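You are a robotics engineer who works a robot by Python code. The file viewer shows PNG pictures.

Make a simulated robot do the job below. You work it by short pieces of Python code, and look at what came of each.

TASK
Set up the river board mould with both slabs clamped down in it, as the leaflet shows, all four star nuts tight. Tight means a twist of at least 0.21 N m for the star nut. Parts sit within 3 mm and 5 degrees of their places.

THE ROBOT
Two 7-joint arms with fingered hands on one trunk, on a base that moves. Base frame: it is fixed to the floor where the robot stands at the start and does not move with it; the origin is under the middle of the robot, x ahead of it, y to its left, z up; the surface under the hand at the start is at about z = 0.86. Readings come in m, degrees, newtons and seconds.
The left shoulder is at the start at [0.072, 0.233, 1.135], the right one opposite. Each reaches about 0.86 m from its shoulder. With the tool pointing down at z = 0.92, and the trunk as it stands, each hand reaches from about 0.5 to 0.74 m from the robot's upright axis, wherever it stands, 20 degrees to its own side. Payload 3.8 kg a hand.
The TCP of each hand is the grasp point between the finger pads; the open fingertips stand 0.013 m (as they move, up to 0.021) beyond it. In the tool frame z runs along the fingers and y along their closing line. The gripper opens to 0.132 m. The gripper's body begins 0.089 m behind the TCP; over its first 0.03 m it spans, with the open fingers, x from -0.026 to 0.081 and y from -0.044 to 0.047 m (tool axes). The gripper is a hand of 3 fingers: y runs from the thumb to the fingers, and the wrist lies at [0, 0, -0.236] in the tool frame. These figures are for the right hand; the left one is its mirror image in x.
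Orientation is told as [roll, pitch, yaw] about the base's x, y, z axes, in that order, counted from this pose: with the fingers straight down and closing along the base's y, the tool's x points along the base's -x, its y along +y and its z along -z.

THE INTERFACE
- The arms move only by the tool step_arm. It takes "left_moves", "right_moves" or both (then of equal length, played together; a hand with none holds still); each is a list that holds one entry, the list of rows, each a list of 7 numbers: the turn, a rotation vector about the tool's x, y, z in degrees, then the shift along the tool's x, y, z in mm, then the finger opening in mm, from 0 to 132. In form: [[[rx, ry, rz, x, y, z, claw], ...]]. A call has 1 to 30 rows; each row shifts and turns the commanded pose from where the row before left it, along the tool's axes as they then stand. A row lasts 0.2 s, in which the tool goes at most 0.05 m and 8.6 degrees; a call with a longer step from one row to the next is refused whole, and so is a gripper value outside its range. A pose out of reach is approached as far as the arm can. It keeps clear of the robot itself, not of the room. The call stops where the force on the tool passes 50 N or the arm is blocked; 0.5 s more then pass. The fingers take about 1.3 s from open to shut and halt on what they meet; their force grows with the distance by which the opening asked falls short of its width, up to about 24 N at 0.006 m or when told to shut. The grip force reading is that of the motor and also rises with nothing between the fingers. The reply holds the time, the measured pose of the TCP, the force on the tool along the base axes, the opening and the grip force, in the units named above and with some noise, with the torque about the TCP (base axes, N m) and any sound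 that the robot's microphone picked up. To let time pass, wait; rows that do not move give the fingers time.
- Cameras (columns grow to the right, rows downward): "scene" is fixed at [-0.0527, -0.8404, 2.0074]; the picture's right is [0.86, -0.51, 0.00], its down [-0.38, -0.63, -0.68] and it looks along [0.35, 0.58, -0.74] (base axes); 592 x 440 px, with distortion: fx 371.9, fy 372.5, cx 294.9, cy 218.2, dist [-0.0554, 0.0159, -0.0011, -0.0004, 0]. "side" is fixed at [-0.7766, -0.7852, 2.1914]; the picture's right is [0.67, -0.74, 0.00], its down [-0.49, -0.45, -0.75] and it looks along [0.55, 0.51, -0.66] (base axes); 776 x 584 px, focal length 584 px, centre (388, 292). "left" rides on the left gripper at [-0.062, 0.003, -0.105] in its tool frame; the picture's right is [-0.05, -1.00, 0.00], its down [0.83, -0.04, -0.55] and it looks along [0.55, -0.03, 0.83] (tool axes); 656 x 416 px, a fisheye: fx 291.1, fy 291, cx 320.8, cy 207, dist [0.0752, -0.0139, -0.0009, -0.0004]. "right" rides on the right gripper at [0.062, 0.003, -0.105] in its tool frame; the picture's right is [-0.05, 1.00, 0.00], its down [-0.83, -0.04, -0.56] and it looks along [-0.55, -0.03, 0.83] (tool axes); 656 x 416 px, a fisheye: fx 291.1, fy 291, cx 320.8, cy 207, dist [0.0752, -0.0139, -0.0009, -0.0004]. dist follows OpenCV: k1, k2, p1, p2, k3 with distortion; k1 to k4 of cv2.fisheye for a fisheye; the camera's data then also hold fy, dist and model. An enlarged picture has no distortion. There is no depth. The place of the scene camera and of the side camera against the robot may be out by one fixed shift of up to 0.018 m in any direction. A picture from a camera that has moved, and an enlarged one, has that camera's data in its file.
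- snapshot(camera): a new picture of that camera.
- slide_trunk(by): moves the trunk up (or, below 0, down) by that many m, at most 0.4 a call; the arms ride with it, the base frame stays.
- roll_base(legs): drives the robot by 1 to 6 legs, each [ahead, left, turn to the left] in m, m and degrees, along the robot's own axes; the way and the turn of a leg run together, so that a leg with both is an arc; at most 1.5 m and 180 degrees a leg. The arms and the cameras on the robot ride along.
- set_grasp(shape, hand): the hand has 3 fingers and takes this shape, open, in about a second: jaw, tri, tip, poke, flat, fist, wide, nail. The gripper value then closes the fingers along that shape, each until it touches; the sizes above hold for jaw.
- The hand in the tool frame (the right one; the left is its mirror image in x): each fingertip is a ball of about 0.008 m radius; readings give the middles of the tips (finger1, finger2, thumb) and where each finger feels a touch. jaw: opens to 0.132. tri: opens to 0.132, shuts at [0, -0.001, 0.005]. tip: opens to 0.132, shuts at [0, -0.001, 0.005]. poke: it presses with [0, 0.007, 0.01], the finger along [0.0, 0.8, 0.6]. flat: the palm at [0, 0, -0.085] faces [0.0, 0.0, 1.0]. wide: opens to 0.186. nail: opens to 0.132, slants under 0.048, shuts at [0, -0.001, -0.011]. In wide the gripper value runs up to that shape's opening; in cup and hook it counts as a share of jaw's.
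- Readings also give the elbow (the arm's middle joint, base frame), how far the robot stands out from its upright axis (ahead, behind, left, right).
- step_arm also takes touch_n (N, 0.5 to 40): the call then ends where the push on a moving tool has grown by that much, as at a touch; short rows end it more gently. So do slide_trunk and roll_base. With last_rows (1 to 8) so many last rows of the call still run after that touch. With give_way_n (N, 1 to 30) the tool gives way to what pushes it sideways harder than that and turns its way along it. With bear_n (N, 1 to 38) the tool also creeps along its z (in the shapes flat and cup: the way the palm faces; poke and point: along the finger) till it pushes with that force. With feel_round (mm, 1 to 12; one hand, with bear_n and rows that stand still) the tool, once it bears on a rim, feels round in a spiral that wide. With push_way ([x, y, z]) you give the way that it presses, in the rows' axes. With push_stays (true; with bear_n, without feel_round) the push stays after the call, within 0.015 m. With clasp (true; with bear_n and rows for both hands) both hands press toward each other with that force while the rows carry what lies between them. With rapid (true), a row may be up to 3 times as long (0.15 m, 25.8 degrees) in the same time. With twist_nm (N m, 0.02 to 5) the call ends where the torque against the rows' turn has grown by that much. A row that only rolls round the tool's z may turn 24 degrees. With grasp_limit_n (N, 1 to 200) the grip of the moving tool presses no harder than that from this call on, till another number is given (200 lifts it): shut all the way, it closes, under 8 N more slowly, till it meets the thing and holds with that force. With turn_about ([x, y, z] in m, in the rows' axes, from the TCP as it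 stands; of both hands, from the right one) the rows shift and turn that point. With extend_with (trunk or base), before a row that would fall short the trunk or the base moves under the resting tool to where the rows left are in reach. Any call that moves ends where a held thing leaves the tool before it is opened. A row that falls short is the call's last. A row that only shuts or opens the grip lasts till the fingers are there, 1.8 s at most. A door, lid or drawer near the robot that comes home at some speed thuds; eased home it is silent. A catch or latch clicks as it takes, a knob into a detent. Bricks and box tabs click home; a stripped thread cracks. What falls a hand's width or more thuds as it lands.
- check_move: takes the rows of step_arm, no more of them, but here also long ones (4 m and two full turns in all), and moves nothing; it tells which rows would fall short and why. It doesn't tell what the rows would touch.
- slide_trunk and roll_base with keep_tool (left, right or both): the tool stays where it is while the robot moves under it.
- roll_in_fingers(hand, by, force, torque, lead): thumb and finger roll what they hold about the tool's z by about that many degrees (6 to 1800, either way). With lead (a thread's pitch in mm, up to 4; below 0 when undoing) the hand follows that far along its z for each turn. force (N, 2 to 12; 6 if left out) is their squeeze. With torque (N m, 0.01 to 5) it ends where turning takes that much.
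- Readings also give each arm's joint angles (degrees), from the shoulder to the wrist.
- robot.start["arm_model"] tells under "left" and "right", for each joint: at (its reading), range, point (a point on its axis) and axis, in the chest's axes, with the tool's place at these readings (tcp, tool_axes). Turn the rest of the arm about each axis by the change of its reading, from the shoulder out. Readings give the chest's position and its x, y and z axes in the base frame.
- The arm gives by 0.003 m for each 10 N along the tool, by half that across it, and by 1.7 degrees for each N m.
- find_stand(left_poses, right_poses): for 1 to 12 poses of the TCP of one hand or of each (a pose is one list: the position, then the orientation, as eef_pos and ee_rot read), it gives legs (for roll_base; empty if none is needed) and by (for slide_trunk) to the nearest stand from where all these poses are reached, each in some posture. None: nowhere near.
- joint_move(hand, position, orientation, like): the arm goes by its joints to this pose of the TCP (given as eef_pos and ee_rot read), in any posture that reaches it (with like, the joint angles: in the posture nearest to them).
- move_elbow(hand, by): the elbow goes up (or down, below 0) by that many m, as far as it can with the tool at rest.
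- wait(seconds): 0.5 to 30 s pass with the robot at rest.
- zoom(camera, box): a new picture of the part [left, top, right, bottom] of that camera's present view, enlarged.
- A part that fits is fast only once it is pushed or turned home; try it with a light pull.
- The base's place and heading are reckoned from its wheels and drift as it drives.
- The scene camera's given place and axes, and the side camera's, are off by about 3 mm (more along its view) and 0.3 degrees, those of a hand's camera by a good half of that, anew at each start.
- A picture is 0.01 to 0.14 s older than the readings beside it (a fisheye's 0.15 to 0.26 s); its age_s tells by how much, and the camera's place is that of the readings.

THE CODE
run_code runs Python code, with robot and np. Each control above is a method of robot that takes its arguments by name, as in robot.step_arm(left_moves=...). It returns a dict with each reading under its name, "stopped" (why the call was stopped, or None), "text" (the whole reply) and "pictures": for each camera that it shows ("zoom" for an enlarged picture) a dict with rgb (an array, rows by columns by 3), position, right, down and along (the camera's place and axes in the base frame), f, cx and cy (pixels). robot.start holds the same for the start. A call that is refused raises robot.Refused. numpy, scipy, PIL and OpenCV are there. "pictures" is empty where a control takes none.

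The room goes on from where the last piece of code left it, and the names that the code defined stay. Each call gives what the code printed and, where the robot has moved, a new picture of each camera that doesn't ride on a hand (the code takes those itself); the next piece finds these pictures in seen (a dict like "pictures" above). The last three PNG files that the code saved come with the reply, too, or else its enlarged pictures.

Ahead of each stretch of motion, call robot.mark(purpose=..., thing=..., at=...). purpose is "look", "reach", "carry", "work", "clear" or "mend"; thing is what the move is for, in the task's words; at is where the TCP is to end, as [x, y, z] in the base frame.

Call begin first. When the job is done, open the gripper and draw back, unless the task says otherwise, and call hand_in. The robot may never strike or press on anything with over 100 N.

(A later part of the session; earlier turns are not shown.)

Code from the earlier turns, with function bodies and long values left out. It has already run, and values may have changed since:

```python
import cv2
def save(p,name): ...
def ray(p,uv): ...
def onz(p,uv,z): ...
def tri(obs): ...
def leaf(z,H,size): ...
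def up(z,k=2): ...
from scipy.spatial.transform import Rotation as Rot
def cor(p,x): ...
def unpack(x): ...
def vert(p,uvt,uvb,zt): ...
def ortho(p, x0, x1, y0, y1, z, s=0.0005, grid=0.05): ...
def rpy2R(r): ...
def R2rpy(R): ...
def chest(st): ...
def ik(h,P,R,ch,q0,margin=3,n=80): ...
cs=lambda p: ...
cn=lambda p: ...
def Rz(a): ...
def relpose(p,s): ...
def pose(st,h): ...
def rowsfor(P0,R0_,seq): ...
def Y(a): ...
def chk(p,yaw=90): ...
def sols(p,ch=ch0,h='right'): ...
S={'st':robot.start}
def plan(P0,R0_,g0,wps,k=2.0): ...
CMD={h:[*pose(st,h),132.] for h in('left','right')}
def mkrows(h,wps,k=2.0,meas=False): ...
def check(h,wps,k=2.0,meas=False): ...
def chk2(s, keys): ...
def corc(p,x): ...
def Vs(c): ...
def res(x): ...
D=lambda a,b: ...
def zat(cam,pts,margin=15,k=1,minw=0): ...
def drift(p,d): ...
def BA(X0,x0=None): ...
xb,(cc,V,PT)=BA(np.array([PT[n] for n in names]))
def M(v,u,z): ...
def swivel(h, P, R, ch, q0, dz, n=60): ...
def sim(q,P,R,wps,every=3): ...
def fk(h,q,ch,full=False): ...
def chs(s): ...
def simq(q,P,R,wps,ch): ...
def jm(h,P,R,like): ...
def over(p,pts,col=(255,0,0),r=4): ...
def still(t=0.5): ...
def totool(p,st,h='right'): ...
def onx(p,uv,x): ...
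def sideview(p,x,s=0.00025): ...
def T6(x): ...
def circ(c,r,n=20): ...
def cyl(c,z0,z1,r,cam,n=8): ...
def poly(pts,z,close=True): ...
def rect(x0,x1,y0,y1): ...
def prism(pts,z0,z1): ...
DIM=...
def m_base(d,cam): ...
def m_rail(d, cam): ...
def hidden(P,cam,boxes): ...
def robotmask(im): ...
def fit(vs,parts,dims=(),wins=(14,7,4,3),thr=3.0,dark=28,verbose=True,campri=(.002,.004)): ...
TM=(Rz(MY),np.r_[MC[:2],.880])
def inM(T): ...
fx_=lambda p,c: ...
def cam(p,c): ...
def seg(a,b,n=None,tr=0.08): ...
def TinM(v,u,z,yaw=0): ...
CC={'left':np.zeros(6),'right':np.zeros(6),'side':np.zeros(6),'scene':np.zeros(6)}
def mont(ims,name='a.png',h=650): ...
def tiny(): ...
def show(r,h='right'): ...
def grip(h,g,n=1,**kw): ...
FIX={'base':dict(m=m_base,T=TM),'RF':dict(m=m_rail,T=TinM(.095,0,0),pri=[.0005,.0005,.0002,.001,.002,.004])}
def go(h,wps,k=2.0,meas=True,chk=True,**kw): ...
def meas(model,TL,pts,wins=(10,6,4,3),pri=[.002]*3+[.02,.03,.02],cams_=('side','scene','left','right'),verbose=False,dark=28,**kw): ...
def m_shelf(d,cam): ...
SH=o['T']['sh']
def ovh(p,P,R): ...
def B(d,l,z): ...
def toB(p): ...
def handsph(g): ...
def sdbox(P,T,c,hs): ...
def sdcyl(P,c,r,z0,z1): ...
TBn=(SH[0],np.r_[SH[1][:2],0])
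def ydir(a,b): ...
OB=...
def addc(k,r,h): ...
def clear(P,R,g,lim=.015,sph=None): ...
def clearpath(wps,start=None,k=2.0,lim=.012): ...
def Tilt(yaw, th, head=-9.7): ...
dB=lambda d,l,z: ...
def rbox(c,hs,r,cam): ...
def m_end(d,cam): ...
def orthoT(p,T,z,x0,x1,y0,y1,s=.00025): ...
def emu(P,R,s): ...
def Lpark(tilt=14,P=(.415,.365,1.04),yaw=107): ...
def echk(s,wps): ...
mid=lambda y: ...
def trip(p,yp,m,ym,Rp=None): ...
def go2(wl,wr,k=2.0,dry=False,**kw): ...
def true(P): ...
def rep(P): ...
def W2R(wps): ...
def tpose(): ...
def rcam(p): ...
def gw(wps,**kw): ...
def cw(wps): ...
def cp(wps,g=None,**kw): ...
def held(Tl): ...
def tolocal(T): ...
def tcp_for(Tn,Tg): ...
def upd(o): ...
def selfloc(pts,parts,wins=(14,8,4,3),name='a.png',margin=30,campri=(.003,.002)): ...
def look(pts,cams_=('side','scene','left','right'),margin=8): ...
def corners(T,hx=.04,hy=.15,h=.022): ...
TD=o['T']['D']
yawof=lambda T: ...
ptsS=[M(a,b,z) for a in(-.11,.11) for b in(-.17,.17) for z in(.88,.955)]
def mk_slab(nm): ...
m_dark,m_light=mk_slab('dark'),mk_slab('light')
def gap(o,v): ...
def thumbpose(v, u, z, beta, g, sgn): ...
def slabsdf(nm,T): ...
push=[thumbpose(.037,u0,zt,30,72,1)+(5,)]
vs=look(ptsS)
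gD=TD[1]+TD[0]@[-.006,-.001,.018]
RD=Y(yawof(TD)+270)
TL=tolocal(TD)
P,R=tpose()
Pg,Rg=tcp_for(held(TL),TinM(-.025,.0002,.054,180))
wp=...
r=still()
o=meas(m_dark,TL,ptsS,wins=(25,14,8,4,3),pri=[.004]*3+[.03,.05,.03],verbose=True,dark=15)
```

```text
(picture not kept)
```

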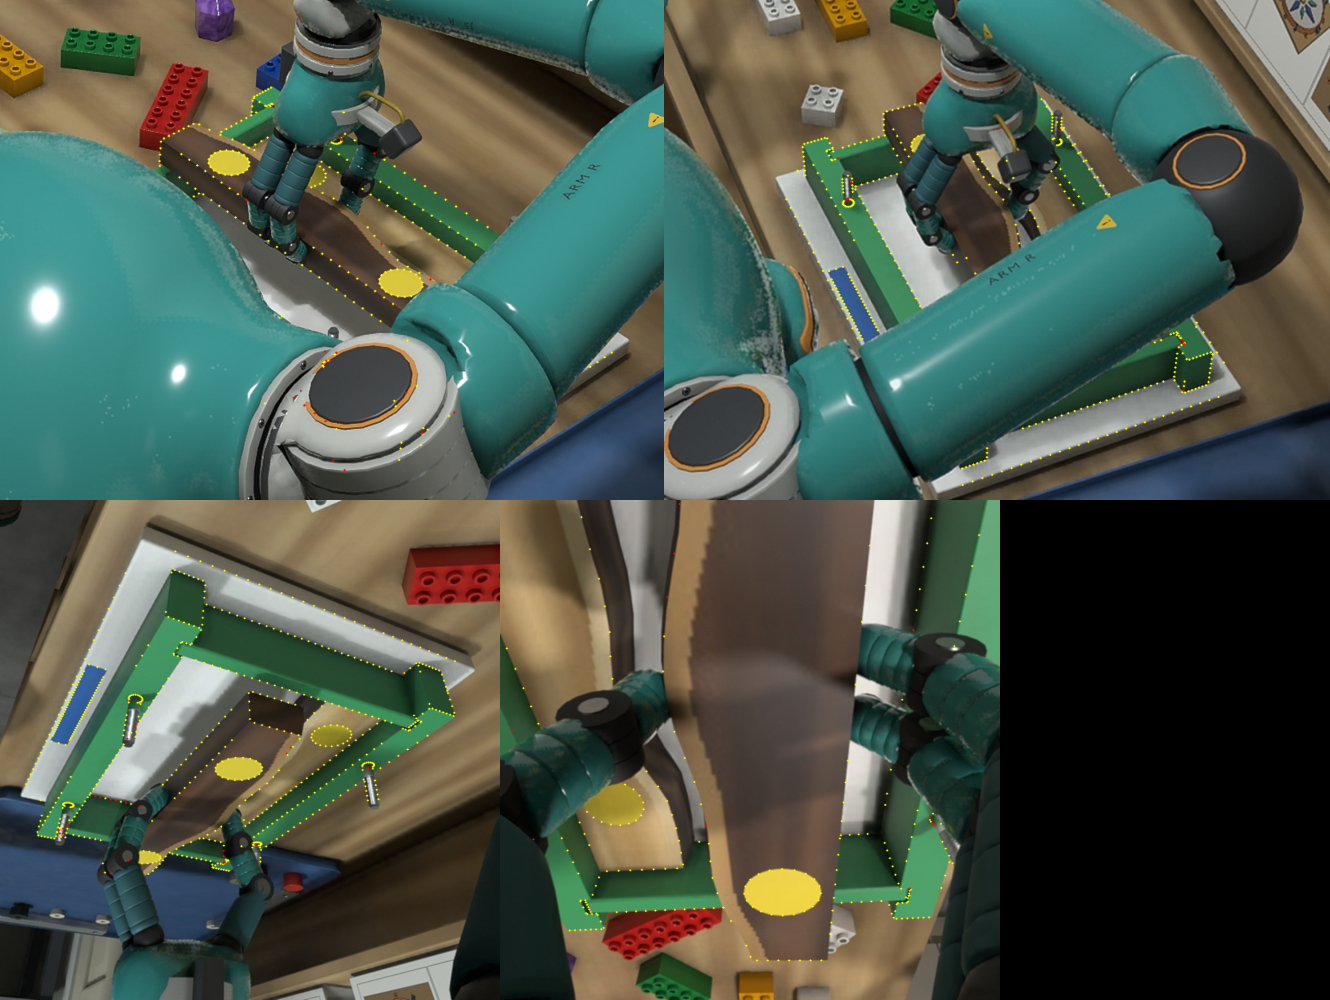

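```python
TL=tolocal(o['T']['X']);print(TL[1])
Pg,Rg=tcp_for(o['T']['X'],TinM(-.025,.0002,.0445,180))
r=gw([(Pg,Rg,0,4,1)],k=1);r=still()
o=meas(m_dark,TL,ptsS,dark=15);print(gap(o,.022))
P2,R1_=tcp_for(o['T']['X'],TinM(-.025,.0002,.001,180));print(clear(P2,R1_,54),clear(P2,R1_,62))
```

```text
[0.0001 0.0063 0.019 ]
t=155.4 | pos [0.4866, 0.0544, 0.9445] rot [-1.2, 0.3, 83.4] F [-0.3, -0.2, -1.4] M [0.01, 0.01, -0.01] w 0.0495 gf 23.5 q [126, 32, -82, 107, -76, 81, 102] elbz 1.222
   > right_touch: [[0.0123, 0.0278, 0.0052], [-0.012, 0.0278, 0.0049], [0.001, -0.0274, 0.0048]]
   err mm [-1.   1.   0.3] deg [-0.32  0.16  0.1 ]
part in mould (array([-25.73,   0.59,  44.71]), array([   0.13,   -0.07, -179.86]))
[[ 144.82  144.93]
 [-143.62 -144.49]]
{'rails': 7.1, 'plate': 5.9, 'light': 9.3} {'rails': 4.2, 'plate': 5.8, 'light': 6.2}
at 156 s; pictures: scene, side, t.png
```

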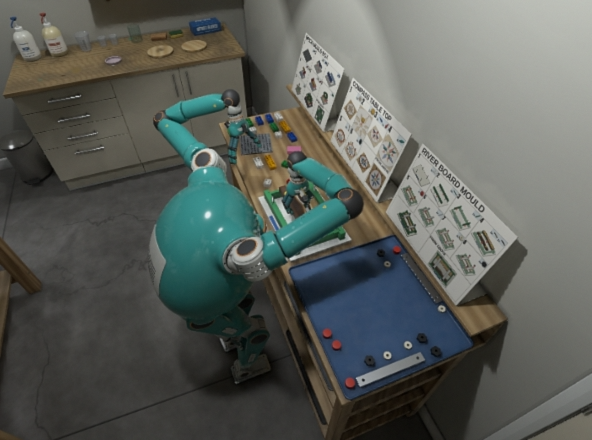

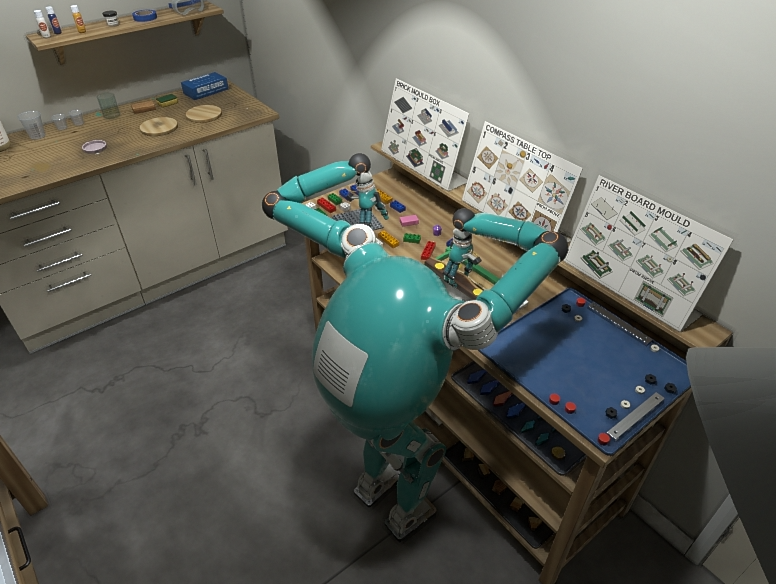

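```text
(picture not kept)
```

```python
Tn=o['T']['X']
P1,R1_=tcp_for(Tn,TinM(-.0255,.0002,.035,180));P2,_=tcp_for(Tn,TinM(-.025,.0002,-.001,180))
r=gw([(P1,R1_,0,2.5,1),(P2,R1_,0,5)],k=1,touch_n=3.5);r=still();print(r['right_mean force'],r['right_moment'])
o=meas(m_dark,TL,ptsS,dark=15);Tn=o['T']['X']
OB['dark']=slabsdf('dark',Tn)
P,R=tpose();tt=(P+R@[0,-(.0305+.0085),.004]-TM[1])@TM[0];print(tt)
u0=tt[1];zt=.896
wp=[thumbpose(tt[0]-.003,u0,zt+.001,8,64,-1)+(6,3),thumbpose(tt[0]-.007,u0,zt,17,70,-1)+(6,3),thumbpose(tt[0]-.014,u0,zt,25,82,-1)+(6,3)]
push=[thumbpose(-.025,u0,zt,25,82,-1)+(5,)]
print(cp(wp,61,k=1));del OB['dark'];print(clearpath(push,start=wp[-1][:3],k=1));print(cw(wp+push));tiny()
```

```text
t=159.2 | pos [0.4891, 0.0545, 0.9003] rot [-1.2, 0.3, 83.4] F [0.5, 0.0, -2.5] M [0.01, -0.04, -0.01] w 0.0495 gf 23.5 q [123, 30, -86, 108, -81, 77, 103] elbz 1.1977
   > right_touch: [[0.0126, 0.028, 0.0044], [-0.0105, 0.0276, 0.0051], [0.0002, -0.0268, 0.0059]]
   > stopped in row 13 (right hand): the force on the tool changed by as much as was asked; the commanded pose now lies on the row's line, as far along as the tool got
[0.1, 0.54, -1.53] [-0.01, 0.0, -0.01]
part in mould (array([-24.13,   0.8 ,   0.66]), array([  -0.1 ,   -0.14, -179.9 ]))
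[0.0206 0.0038 0.0164]
{'rails': (3.2, 7), 'plate': (5.5, 0), 'light': (6.5, 5), 'dark': (-10.0, 9)}
{'rails': (8.7, 0), 'plate': (7.3, 0)}
(18, 'every row is in reach')
at 160 s; pictures: scene, side, t.png
```

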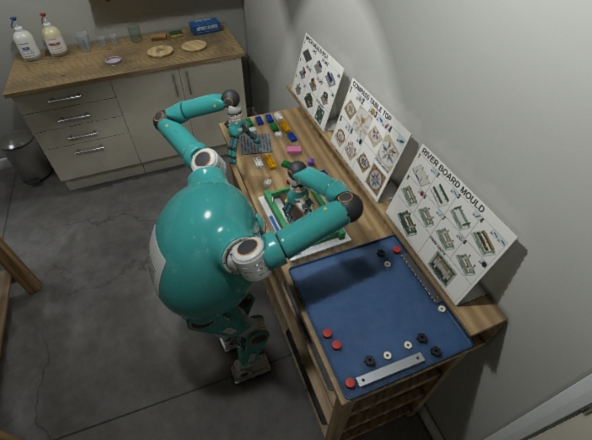

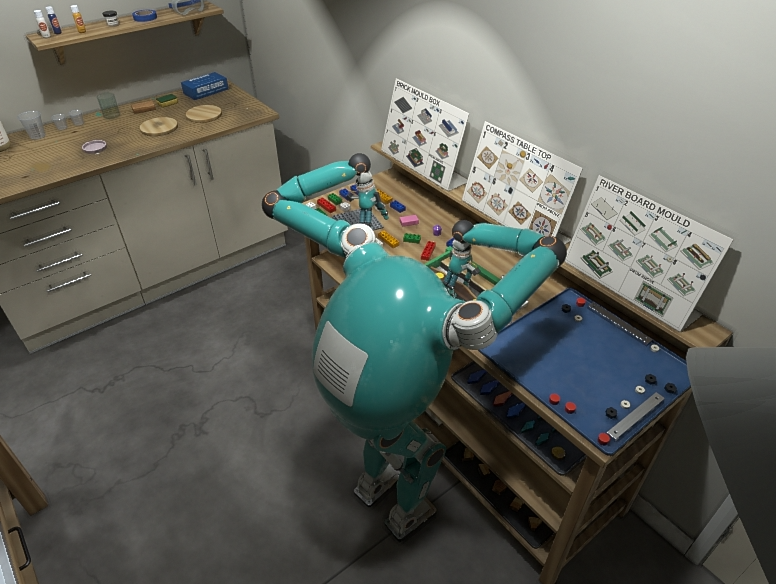

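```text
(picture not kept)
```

```python
wp=[thumbpose(tt[0]-.001,u0,zt+.001,8,61,-1)+(6,3),thumbpose(tt[0]-.004,u0,zt+.0005,17,62,-1)+(6,3),thumbpose(tt[0]-.009,u0,zt,25,66,-1)+(6,3),thumbpose(tt[0]-.014,u0,zt,27,78,-1)+(4,3)]
push=[thumbpose(-.026,u0,zt,27,78,-1)+(5,)]
c=cp(wp+push,61,k=1);print(c)
if min(v[0] for v in c.values())>3.9:
    robot.mark(purpose='work',thing='dark slab against the near rail',at=list(rep(push[-1][0])))
    r=grip('right',61)
    r=gw(wp+push,k=1,touch_n=6);r=still();print(r['right_mean force'],r['right_fingertips'])
    vs=look(ptsS)
    o=fit(vs,{**FIX,'X':dict(m=m_dark,T=TinM(-.062,.0007,.001,180),pri=[.005,.001,.0005,.002,.003,.01],dark=15)},wins=(20,10,6,4,3),verbose=False);upd(o);print(inM(o['T']['X']),inM(o['T']['RN']),inM(o['T']['light']));save(o['ov'][2],'a.png')
```

```text
{'rails': (3.7, 0), 'plate': (5.5, 0), 'light': (4.3, 6)}
at 160 s; pictures: none, as the robot has not moved
```

```python
robot.mark(purpose='work',thing='dark slab against the near rail',at=list(rep(push[-1][0])))
r=grip('right',60)
r=gw(wp+push,k=1,touch_n=6);r=still();print(r['right_mean force'],r['right_fingertips'])
vs=look(ptsS)
o=fit(vs,{**FIX,'X':dict(m=m_dark,T=TinM(-.062,.0007,.001,180),pri=[.005,.001,.0005,.002,.003,.01],dark=15)},wins=(20,10,6,4,3),verbose=False);upd(o);print(inM(o['T']['X']),inM(o['T']['RN']),inM(o['T']['light']));save(o['ov'][2],'a.png')
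```

```text
t=160.8 | pos [0.4877, 0.0539, 0.8993] rot [-1.2, 0.3, 83.4] F [0.4, 0.5, 0.5] M [-0.04, 0.01, -0.03] w 0.0591 gf 0.1 q [123, 30, -86, 108, -81, 77, 103] elbz 1.201
t=165.1 | pos [0.4412, 0.0601, 0.922] rot [26.3, 0.1, 82.5] F [3.1, -0.8, 2.0] M [-0.01, -0.17, -0.01] w 0.0777 gf 0.1 q [115, 30, -79, 97, -58, 84, 91] elbz 1.1585
   > right_touch: [-, -, [0.0014, -0.0452, 0.0083]]
   err mm [ 1.2 -0.7  1.1] deg [-0.19 -0.68 -0.11]
[3.78, -0.24, 0.65] [[0.0121, 0.0459, 0.0052], [-0.0118, 0.0461, 0.0052], [0.0003, -0.0491, 0.0044]]
(array([-63.78,  -0.61,   0.84]), array([ -0.03,  -0.02, 179.96])) (array([-95.53,   0.47,   1.17]), array([   0.  ,    0.35, -179.99])) (array([63.81,  0.03,  0.98]), array([ 0.03, -0.22, -0.07]))
at 166 s; pictures: scene, side, a.png
```

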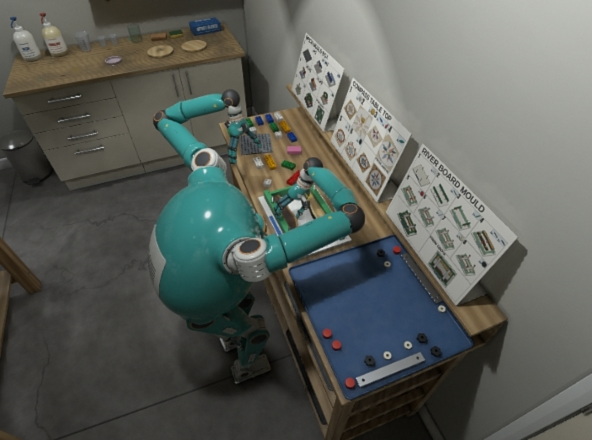

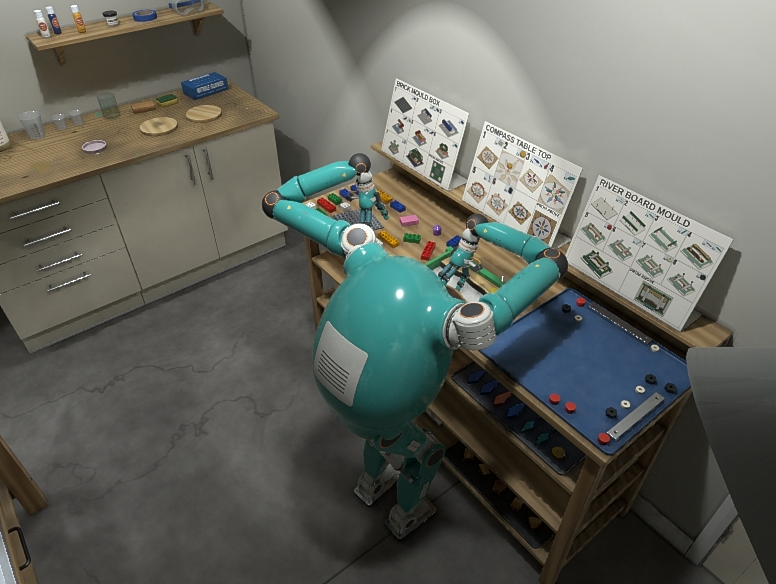

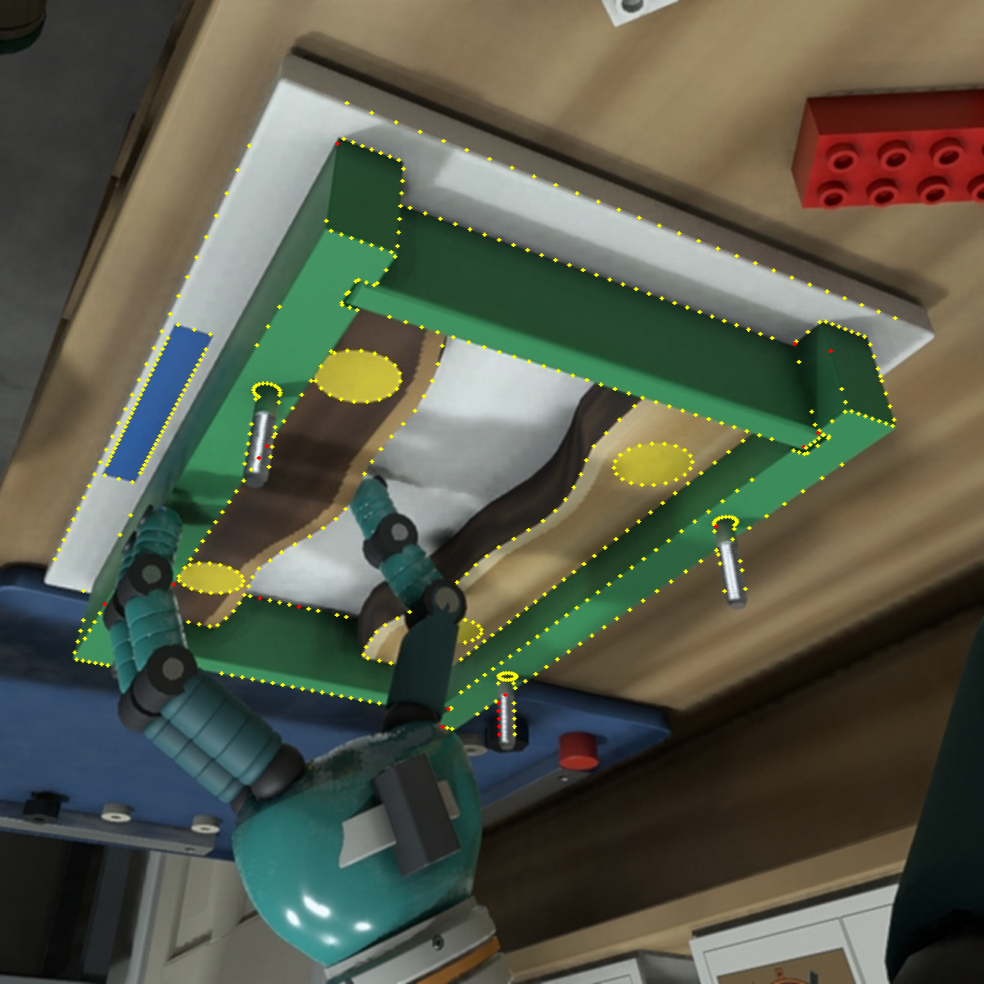

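```python
FIX['dark']=dict(m=m_dark,T=o['T']['X'],pri=[.0005,.0005,.0003,.001,.002,.002],dark=15);FIX['RN']['T']=o['T']['RN'];OB['dark']=slabsdf('dark',o['T']['X'])
def arc(c,r,cam,near,n=12,span=78):
    a0=np.arctan2(cam[1]-c[1],cam[0]-c[0])+(0 if near else np.pi);t=a0+np.radians(np.linspace(-span,span,n))
    return np.array(c)+r*np.c_[np.cos(t),np.sin(t),0*t],np.c_[-np.sin(t),np.cos(t),0*t]
DIM.update(pr=.0135,ph=.018,wr=.012,wh=.008,wi=.0044,bl=.113,bw=.0135,bh=.014,bi=.005)
def m_pad(d,cam):
    r,h=d['pr'],d['ph'];f=[arc((0,0,h),r-.0003,cam,False,14),arc((0,0,0),r-.0003,cam,True,14)]+cyl(np.zeros(2),.001,h-.001,r,cam,6)
    return f,[((0,0,h/2),(r*.7,r*.7,h/2))]
def m_wash(d,cam):
    r,h=d['wr'],d['wh'];f=[circ((0,0,h),r,28),circ((0,0,h),d['wi'],16),arc((0,0,0),r,cam,True,14)]+cyl(np.zeros(2),0,h,r,cam,3)
    return f,[((0,0,h/2),(r*.7,r*.7,h/2))]
def m_bar(d,cam):
    # long axis x
    return prism(rect(-d['bl'],d['bl'],-d['bw'],d['bw']),0,d['bh'])+[circ((s*.095,0,d['bh']),d['bi']) for s in(-1,1)],[((0,0,d['bh']/2),(d['bl'],d['bw'],d['bh']/2))]
I3=np.eye(3);fl=lambda k:np.r_[PT[k][:2],.864]
pz=[.003,.003,.0001,.0005,.0005,.0005]
vs=look([fl(k) for k in('p1','p2','p3','n3')],('side','scene'),10)+look([fl(k) for k in('w2','w3','n2','n4','bar1f','bar1n')],('side','scene'),10)+look([fl(k) for k in('p4','w4','w1','n1','bar2r')],('side','scene'),10)
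parts={k:dict(m=m_pad,T=(I3,fl(k)),pri=pz,dark=10) for k in('p1','p2','p3','p4')}
parts.update({k:dict(m=m_wash,T=(I3,fl(k)),pri=pz,dark=10) for k in('w1','w2','w3','w4')})
parts['bar1']=dict(m=m_bar,T=(ydir(PT['bar1n'],PT['bar1f'])@Rz(90),(fl('bar1n')+fl('bar1f'))/2),pri=[.003,.003,.0001,.001,.001,.02],dark=10)
parts['bar2']=dict(m=m_bar,T=(SH[0]@Rz(90),B(.0563,.288,.864)),pri=[.003,.003,.0001,.001,.001,.02],dark=10)
parts['sh']=dict(m=lambda d,c:([],m_shelf(d,c)[1]),T=SH)
o=fit(vs,parts,dims=('pr','ph','wr','wh','wi','bl','bw','bh','bi'),wins=(14,8,5,3),campri=(.0002,.0002),verbose=False)
print({k:round(o['d'][k]*1000,2) for k in('pr','ph','wr','wh','wi','bl','bw','bh','bi')})
for k in parts: print(k,o['T'][k][1],toB(o['T'][k][1]),round(yawof(o['T'][k]),1))
mont([o['ov'][i] for i in(0,2,4,5)],h=600)
```

```text
{'pr': np.float64(13.97), 'ph': np.float64(17.67), 'wr': np.float64(12.03), 'wh': np.float64(7.81), 'wi': np.float64(4.43), 'bl': np.float64(112.96), 'bw': np.float64(13.89), 'bh': np.float64(13.52), 'bi': np.float64(4.92)}
p1 [ 0.3085 -0.4288  0.8641] [-0.353   0.213   0.8641] -0.0
p2 [ 0.3118 -0.4772  0.8641] [-0.3416  0.1658  0.8641] 0.0
p3 [ 0.2785 -0.5952  0.8641] [-0.3546  0.0439  0.8641] -0.0
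p4 [ 0.7324 -0.2829  0.864 ] [0.0402 0.4281 0.864 ] -0.0
w1 [ 0.6599 -0.3135  0.864 ] [-0.0261  0.3858  0.864 ] 0.0
w2 [ 0.5101 -0.594   0.8639] [-0.1265  0.0841  0.8639] 0.0
w3 [ 0.4316 -0.5859  0.864 ] [-0.2052  0.0788  0.864 ] 0.0
w4 [ 0.6994 -0.5566  0.8639] [0.0538 0.1528 0.8639] -0.0
bar1 [ 0.4112 -0.6263  0.8641] [-0.2186  0.0356  0.8641] -10.4
bar2 [ 0.7252 -0.4236  0.8639] [0.0568 0.2882 0.8639] 81.0
sh [ 0.6206 -0.6981  1.011 ] [0.    0.    1.011] -9.7
at 166 s; pictures: a.png
```

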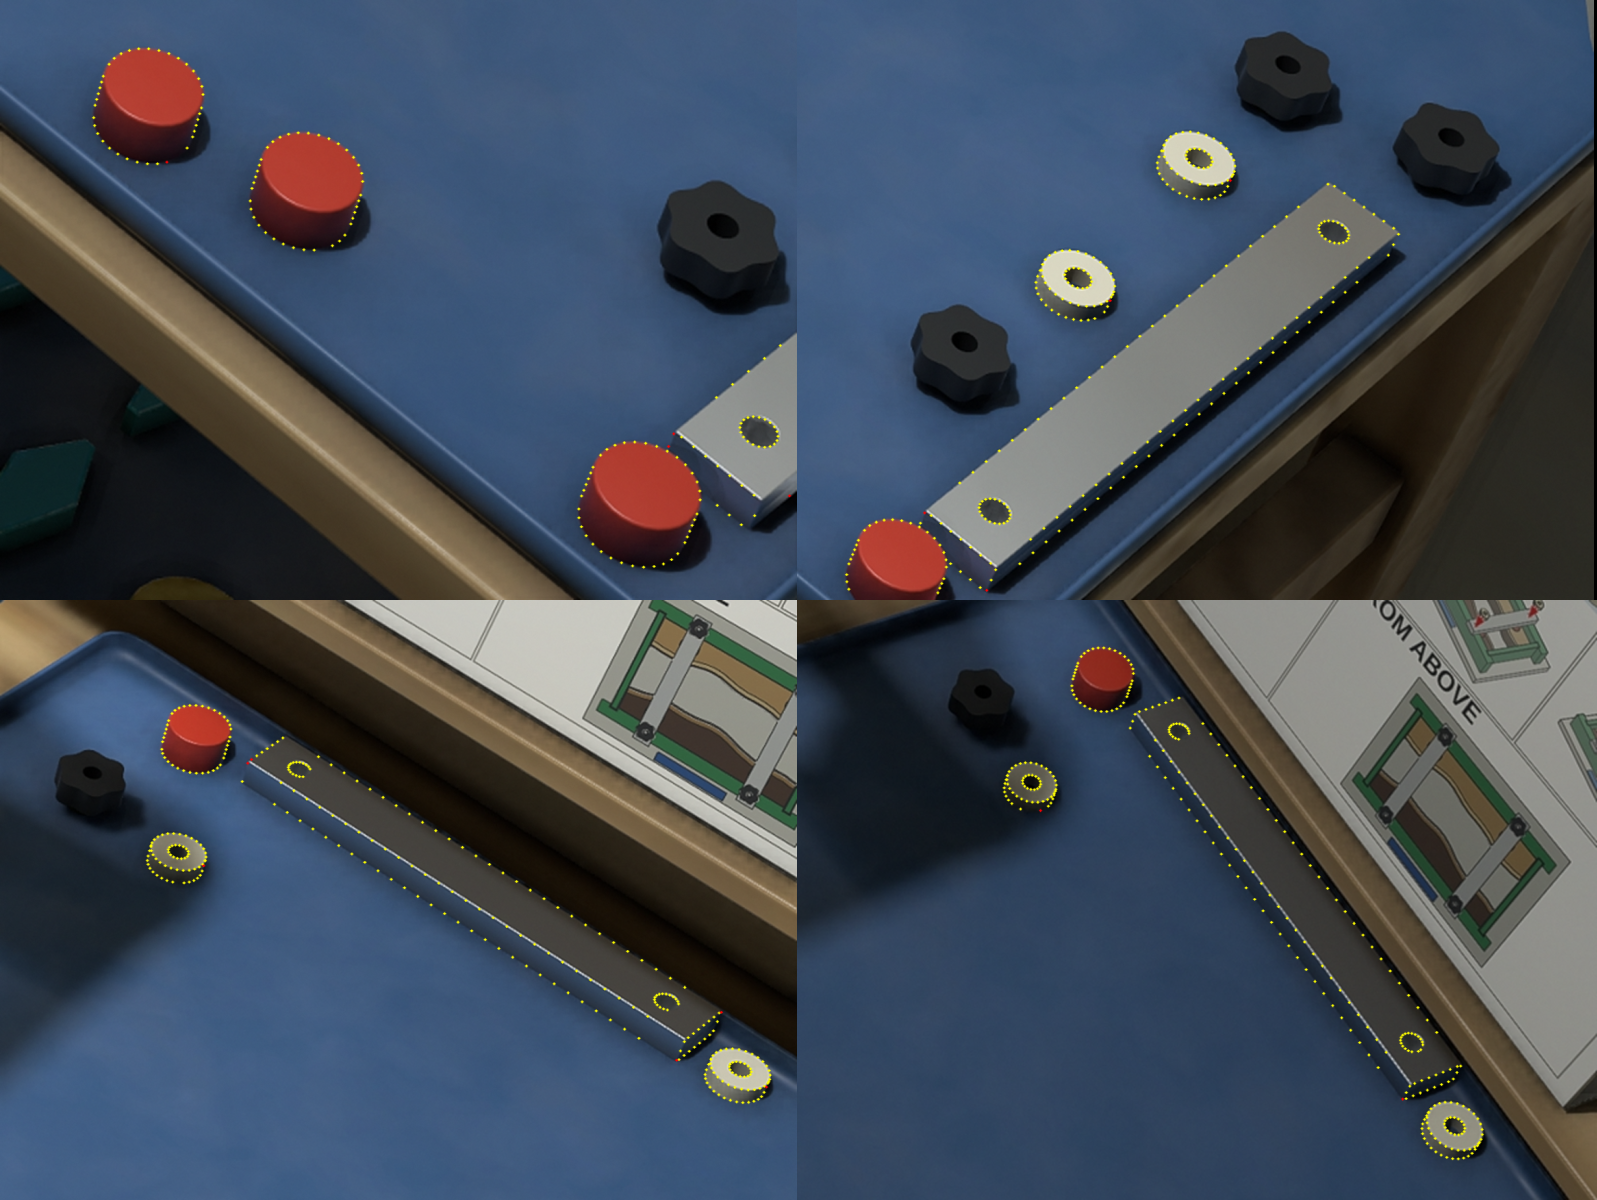

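```python
DIM.update(pr=.014,ph=.018,wr=.012,wh=.008,wi=.00445,bl=.113,bw=.014,bh=.0138,bi=.005)
for k in('p1','p2','p3','p4','w1','w2','w3','w4'): PT[k]=o['T'][k][1].copy()
TB1,TB2=o['T']['bar1'],o['T']['bar2']
def prof(p,d0,d1,l0,l1,z,swap=False):
    im,xs,ys=orthoT(p,TBn,z,d0,d1,l0,l1,.0002)
    return im if swap else im.transpose(1,0,2)
rows=[]
def strip(ps,rng,swap=False):
    ims=[np.ascontiguousarray(prof(p,*rng,.864,swap)) for p in ps];a0=rng[2] if swap else rng[0]
    im=np.vstack(ims);im=np.clip(im*1.5,0,255).astype(np.uint8)
    for a in np.arange(a0,a0+.0799,.01): c=int((a-a0)/.0002);cv2.line(im,(c,0),(c,8),(255,255,0),1);cv2.putText(im,'%d'%round(a*1000),(c,20),0,.4,(255,255,0))
    for p in ps:
        c=toB(p['position']);print(round(((c[1]-np.mean(rng[2:])) if swap else (c[0]-np.mean(rng[:2])))/(c[2]-.864),2),end=' ')
    print();return im
sf=look([B(-.42,.27,.864),B(-.34,.33,.864)],('side','scene'),20);sb=look([B(.04,.44,.864),B(.1,.49,.864)],('side','scene'),20);sr_=look([B(-.3,-.03,.864),B(-.25,.05,.864)],('side','scene'),20)
pl=cor(cam(zat('left',[B(-.42,.49,.864),B(.1,.49,.864)],10,2),'left'),CC['left'])
a=strip([sf[0][1],sf[1][1],V['R2'],pl],(-.42,-.34,.29,.32));b=strip([sb[0][1],sb[1][1],V['R2'],pl],(.04,.12,.445,.475));c=strip([sr_[0][1],sr_[1][1],V['R1'],V['L2']],(-.30,-.27,-.035,.045),True)
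save(np.hstack([a[:600,:400],b[:600,:400],c[:600,:400]]),'a.png')
```

```text
-0.74 -0.23 -0.2 -0.14 
-1.08 -0.63 -1.47 -1.88 
-0.25 -0.23 0.79 1.89
at 166 s; pictures: a.png
```

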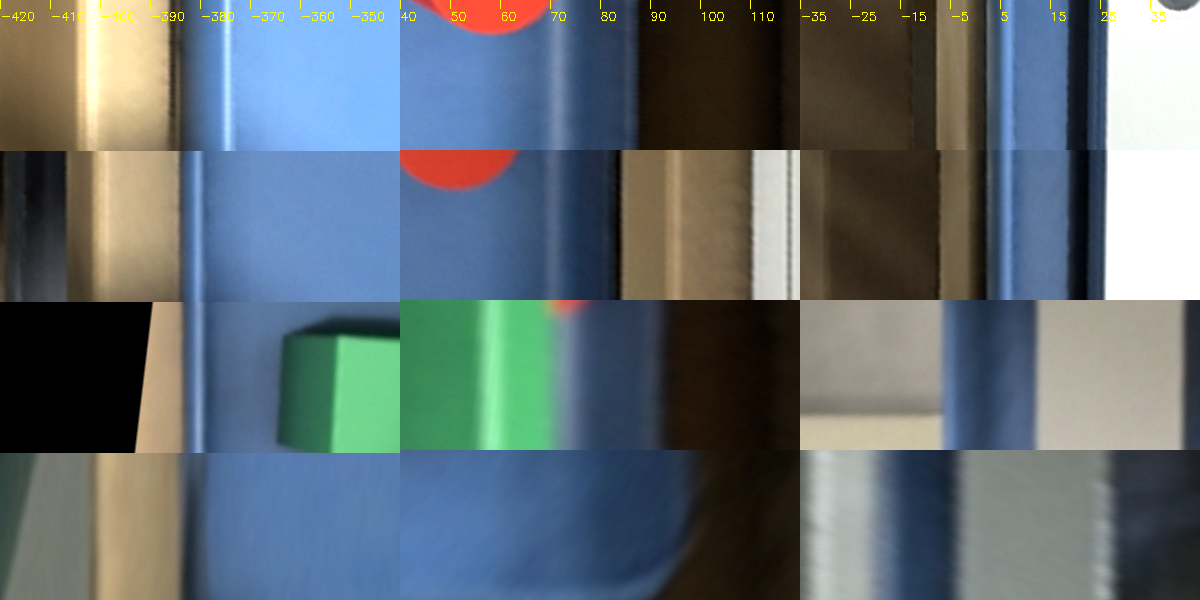

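```python
del OB['rimB']
OB['rim']=lambda P:np.min([sdbox(P,TBn,[.075,.25,.868],[.003,.25,.0085]),sdbox(P,TBn,[-.383,.25,.868],[.0025,.25,.0085]),sdbox(P,TBn,[-.155,.0045,.868],[.23,.0025,.0085]),sdbox(P,TBn,[-.155,.500,.868],[.23,.003,.0085])],0)
for k in('p1','p2','p3','p4'): addc(k,.014,.018)
for k in('w1','w2','w3','w4'): addc(k,.012,.008)
OB['bar1']=lambda P:sdbox(P,TB1,[0,0,.007],[.113,.014,.007]);OB['bar2']=lambda P:sdbox(P,TB2,[0,0,.007],[.113,.014,.007])
P,R=tpose()
wp=[(P+TM[0]@[.008,0,.006],R,78,8),(P+TM[0]@[.025,0,.075],Rot.from_rotvec(np.radians(-12)*(TM[0]@[0,1,0])).as_matrix()@R,78,25,6),([.45,-.2,1.0],Y(115),78,36,7),([.345,-.44,.97],Y(140),78,36,7)]
print(cp(wp))
robot.mark(purpose='reach',thing='first red pad',at=list(rep(PT['p2']+[0,0,.016])))
r=gw(wp)
r=robot.set_grasp(shape='tip',hand='right');show(r);print(r['right_fingertips']);CMD['right'][2]=132
r=still()
pr=robot.snapshot(camera='right')['pictures']['right'];save(over(rcam(pr),[PT[k]+[0,0,.018] for k in('p1','p2','p3')]),'a.png')
```

```text
{'rails': (10.5, 0), 'plate': (8.6, 0), 'dark': (-1.9, 0)}
t=170.1 | pos [0.348, -0.4369, 0.9697] rot [-0.2, -0.8, 140.2] F [-0.4, 0.6, 0.0] M [-0.01, -0.01, 0.02] w 0.0763 gf 0.1 q [100, 135, -77, 134, -69, 82, -33] elbz 1.2377
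   err mm [-0.4  1.9 -0.5] deg [ 0.67  0.49 -0.17]
t=171.0 | pos [0.3482, -0.4368, 0.9697] rot [0.1, -0.7, 140.1] F [0.3, -0.2, 0.4] M [0.0, 0.02, 0.0] w 0.1297 gf 0.1 q [100, 135, -77, 134, -69, 82, -33] elbz 1.2359
[[0.0127, 0.073, 0.0066], [-0.0126, 0.0731, 0.0053], [-0.0001, -0.0749, 0.0046]]
at 172 s; pictures: scene, side, a.png
```

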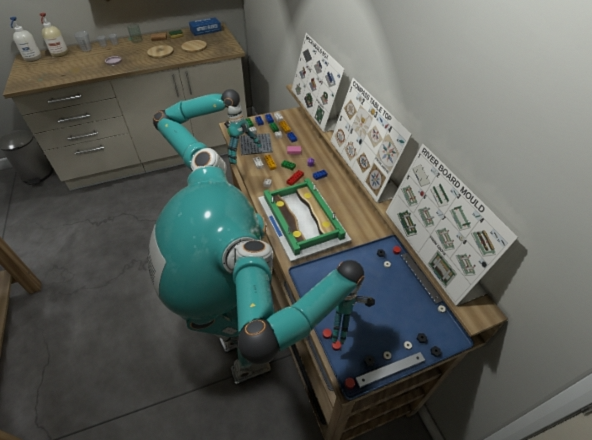

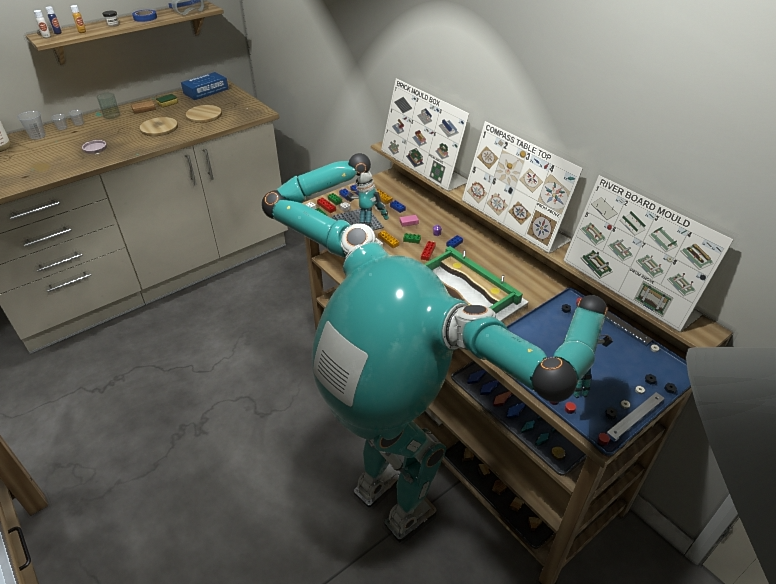

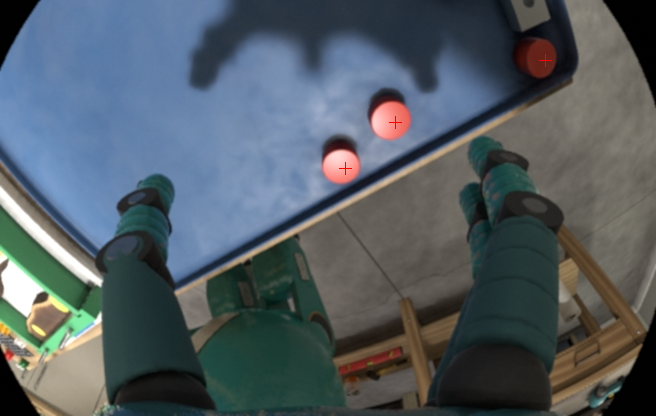

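```python
padparts=lambda ks:{k:dict(m=m_pad,T=(I3,PT[k]),dark=8) for k in ks}
o=selfloc([PT[k] for k in('p1','p2','p3')],padparts(('p1','p2','p3')),wins=(25,14,8,4),margin=30,campri=(.003,.001))
g2=PT['p2']+[0,0,.0165];Rp=Y(140)
wp=[(g2+[0,0,.04],Rp,38,12),(g2+[0,0,.024],Rp,38,6)]
r=gw(wp);r=still();print(r['right_fingertips'])
o=selfloc([PT[k] for k in('p1','p2')],padparts(('p1','p2','p3')),wins=(25,14,8,4),margin=70,campri=(.003,.001))
```

```text
v0 p1 n=40 in=36 med=0.34; v0 p2 n=40 in=35 med=0.37; v0 p3 n=40 in=39 med=0.47;
 cam right [-1.9 -1.9  0.6] [-0.  0.  0.]
off [-3.6 -4.1  0.4]
t=174.0 | pos [0.3162, -0.4761, 0.9045] rot [0.2, 0.4, 140.6] F [-0.4, -0.4, -0.2] M [0.0, 0.01, -0.02] w 0.0367 gf 0.0 q [97, 140, -93, 134, -79, 70, -42] elbz 1.2367
   err mm [-1.1 -1.8  0.3] deg [-0.41 -0.18  0.23]
[[0.0113, 0.0262, 0.0055], [-0.0122, 0.0259, 0.0047], [-0.0002, -0.0298, 0.0053]]
 v0 p1 n=22 in=20 med=0.68; v0 p2 n=40 in=35 med=0.45;
 cam right [ 1.5 -0.3 -1.1] [-0.02  0.    0.02]
off [-2.1 -4.4 -0.7]
at 174 s; pictures: scene, side, a.png
```

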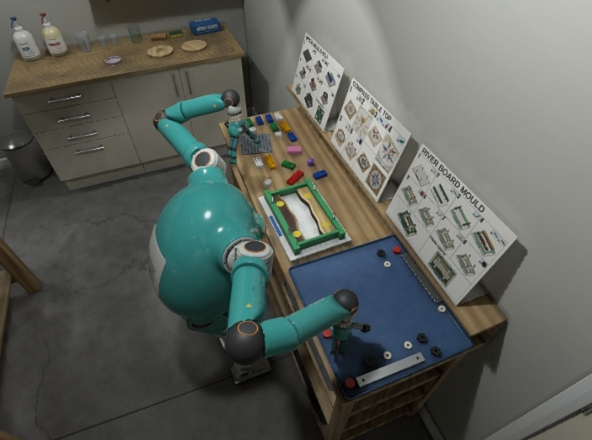

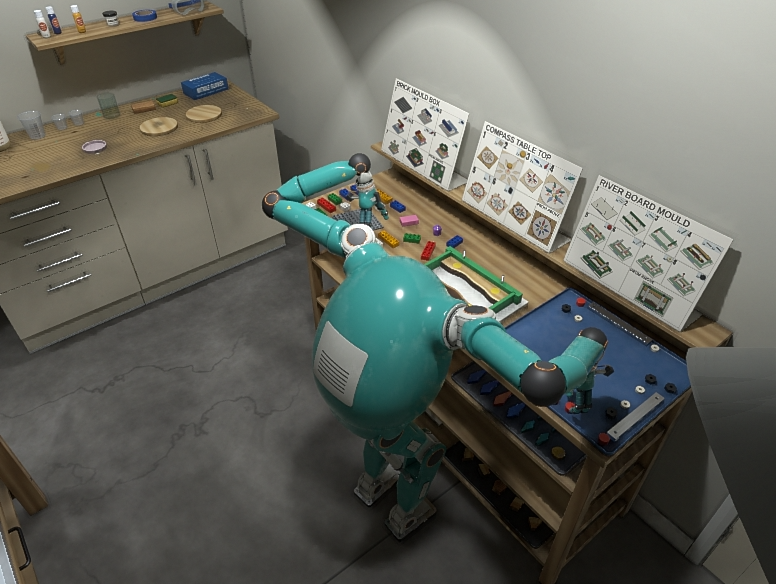

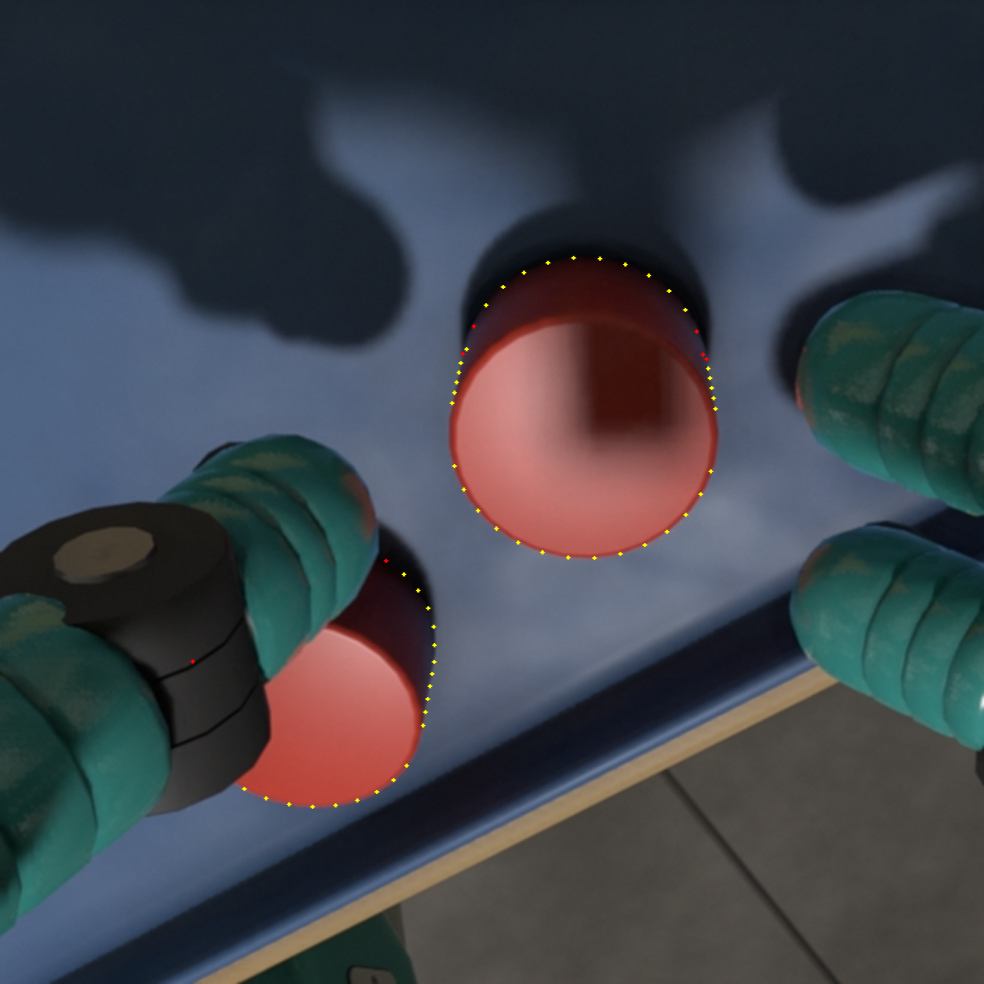

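```python
def padgrasp(k,Rp): return PT[k]+[0,0,.0168]-Rp@[0,.0012,0]
g2=padgrasp('p2',Rp);print(clear(g2,Rp,37))
r=gw([(g2,Rp,37,5)],k=1,touch_n=4)
r=grip('right',0,grasp_limit_n=12);print(r['right_fingertips'])
def padlocal(rad,z):
    # centre of the circle through the three tips, in the tool frame
    t=np.array(S['st']['right_fingertips'])[:,:2];A=2*(t[1:]-t[0]);b=(t[1:]**2).sum(1)-(t[0]**2).sum();c=np.linalg.solve(A,b)
    P,R=tpose();return (R.T@I3,np.r_[c,P[2]-z])
TL=padlocal(.014,.864);print(TL[1])
def carry_to(TL,v,u,z,yaw,via,g=0):
    Rg=Y(yaw);Pg=M(v,u,.88+z)-Rg@TL[1];P,R=tpose()
    return [(P+[0,0,.035],R,g,14)]+via+[(Pg+[0,-.01,.05],Rg,g,34,7),(Pg,Rg,g,14,4)],Pg,Rg
del OB['p2']
wp,Pg,Rg=carry_to(TL,.0634,.09,.023+.009,159,[([.42,-.30,.975],Y(148),0,36),([.50,-.05,.995],Y(156),0,40)])
print(cp([(w[0],w[1],25)+w[3:] for w in wp],25))
robot.mark(purpose='carry',thing='red pad onto the far left dot',at=list(rep(Pg-[0,0,.009])))
r=gw(wp);r=still()
def ptsat(v,u): return [M(v+a,u+b,z) for a in(-.06,.06) for b in(-.07,.07) for z in(.89,.94)]
ppri=[.002,.002,.002,.02,.02,.0001]
o=meas(m_pad,TL,ptsat(.063,.09),wins=(20,10,6,4,3),pri=ppri,verbose=True,dark=15);mont(o['ov'],h=500)
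```

```text
{'floor': 1.9, 'p1': 11.7, 'p2': 6.0, 'rim': 6.5}
t=176.0 | pos [0.3167, -0.4735, 0.8814] rot [-0.1, -0.4, 140.6] F [1.4, -0.5, 0.8] M [0.02, -0.01, 0.01] w 0.0358 gf 0.0 q [95, 138, -96, 135, -81, 65, -40] elbz 1.2363
   err mm [ 0.1 -0.5 -0.2] deg [0.33 0.24 0.23]
t=177.3 | pos [0.3166, -0.4735, 0.8816] rot [-0.1, -0.4, 140.6] F [-0.1, -0.7, -0.4] M [0.02, 0.0, 0.0] w 0.0192 gf 11.8 q [95, 138, -96, 135, -81, 65, -40] elbz 1.2363
   > right_touch: [[0.0081, 0.0139, 0.0048], [-0.0087, 0.0131, 0.0049], [0.0008, -0.0103, 0.004]]
[[0.012, 0.0193, 0.0054], [-0.012, 0.018, 0.0054], [0.0001, -0.0168, 0.004]]
[0.0008 0.003  0.0169]
{'floor': (2.7, 0), 'rim': (9.7, 0), 'rails': (6.3, 26)}
t=183.2 | pos [0.5833, 0.1355, 0.9287] rot [-0.1, 0.0, 159.1] F [1.0, 0.1, 0.7] M [-0.02, 0.02, -0.04] w 0.0191 gf 12.5 q [122, 13, -79, 70, -80, 87, 7] elbz 1.1747
   > right_touch: [[0.0082, 0.0138, 0.0044], [-0.0075, 0.0132, 0.005], [0.0004, -0.0111, 0.0032]]
   err mm [ 2.4 -0.3 -0.9] deg [ 0.09 -0.04 -0.27]
 v0 RF n=47 in=40 med=0.33; v0 EL n=32 in=31 med=0.09; v0 light n=47 in=45 med=0.25; v0 dark n=6 in=6 med=0.15; v0 X n=16 in=11 med=0.73; v1 base n=30 in=29 med=0.50; v1 RF n=8 in=8 med=0.24; v1 RN n=34 in=29 med=0.54; v1 EL n=41 in=41 med=0.21; v1 light n=19 in=19 med=0.26; v1 dark n=36 in=36 med=0.22; v1 X n=14 in=9 med=0.73; v2 base n=31 in=31 med=0.20; v2 RF n=112 in=95 med=0.50; v2 EL n=57 in=43 med=0.33; v2 ER n=6 in=5 med=0.25; v2 light n=69 in=67 med=0.26; v2 dark n=5 in=4 med=0.07; v2 X n=20 in=18 med=0.24; v3 base n=53 in=50 med=0.44; v3 RF n=77 in=55 med=0.68; v3 RN n=63 in=59 med=0.43; v3 EL n=40 in=40 med=0.26; v3 light n=14 in=10 med=0.58; v3 dark n=39 in=39 med=0.34; v3 X n=18 in=15 med=0.19;
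 cam left [ 0.2  0.2 -0.2] [-0.08  0.06 -0.02]
 cam right [ 0.2  1.3 -0.3] [-0.07  0.04 -0.02]
 cam scene [-0.2  0.8 -0.8] [-0.01 -0.03 -0.  ]
 cam side [-0.1  0.2 -0.6] [-0.03 -0.04  0.03]
 part RF sd mm [0.09 0.08 0.11] deg [0.03 0.09 0.03]
 part RN sd mm [0.16 0.14 0.14] deg [0.05 0.11 0.1 ]
 part EL sd mm [0.09 0.14 0.1 ] deg [0.06 0.13 0.06]
 part ER sd mm [0.5  0.41 0.34] deg [0.11 0.56 0.23]
 part light sd mm [0.09 0.1  0.11] deg [0.04 0.09 0.04]
 part dark sd mm [0.15 0.13 0.14] deg [0.05 0.11 0.08]
 part X sd mm [0.13 0.13 0.11] deg [0.54 0.66 0.01]
part in mould (array([66.27, 91.52, 32.64]), array([ 0.96,  0.19, 26.26]))
at 184 s; pictures: scene, side, t.png, a.png
```

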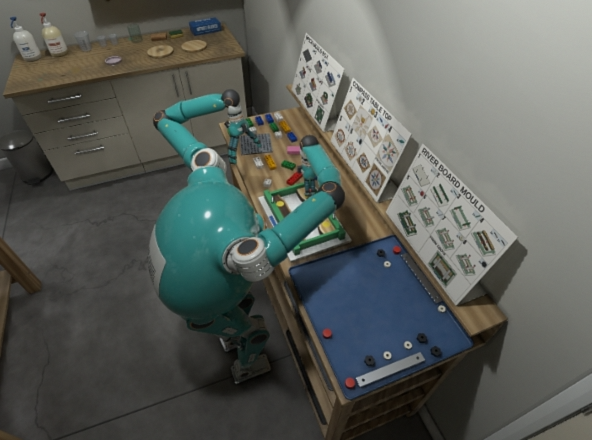

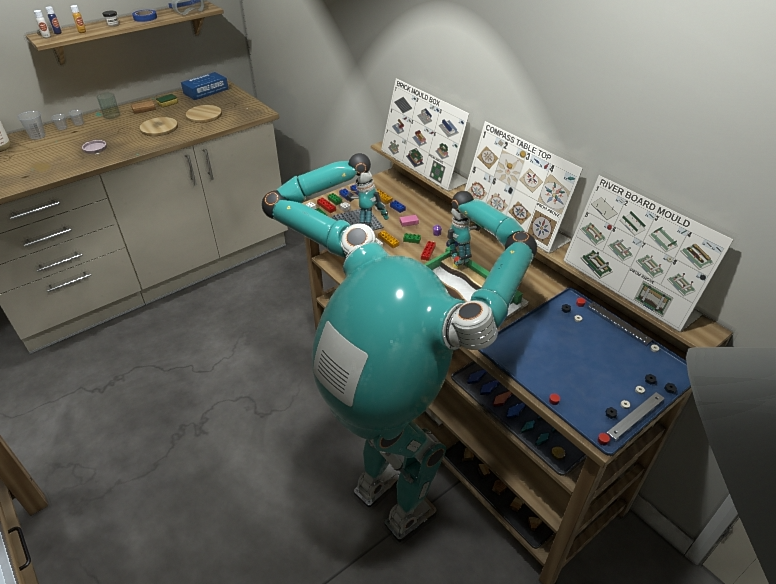

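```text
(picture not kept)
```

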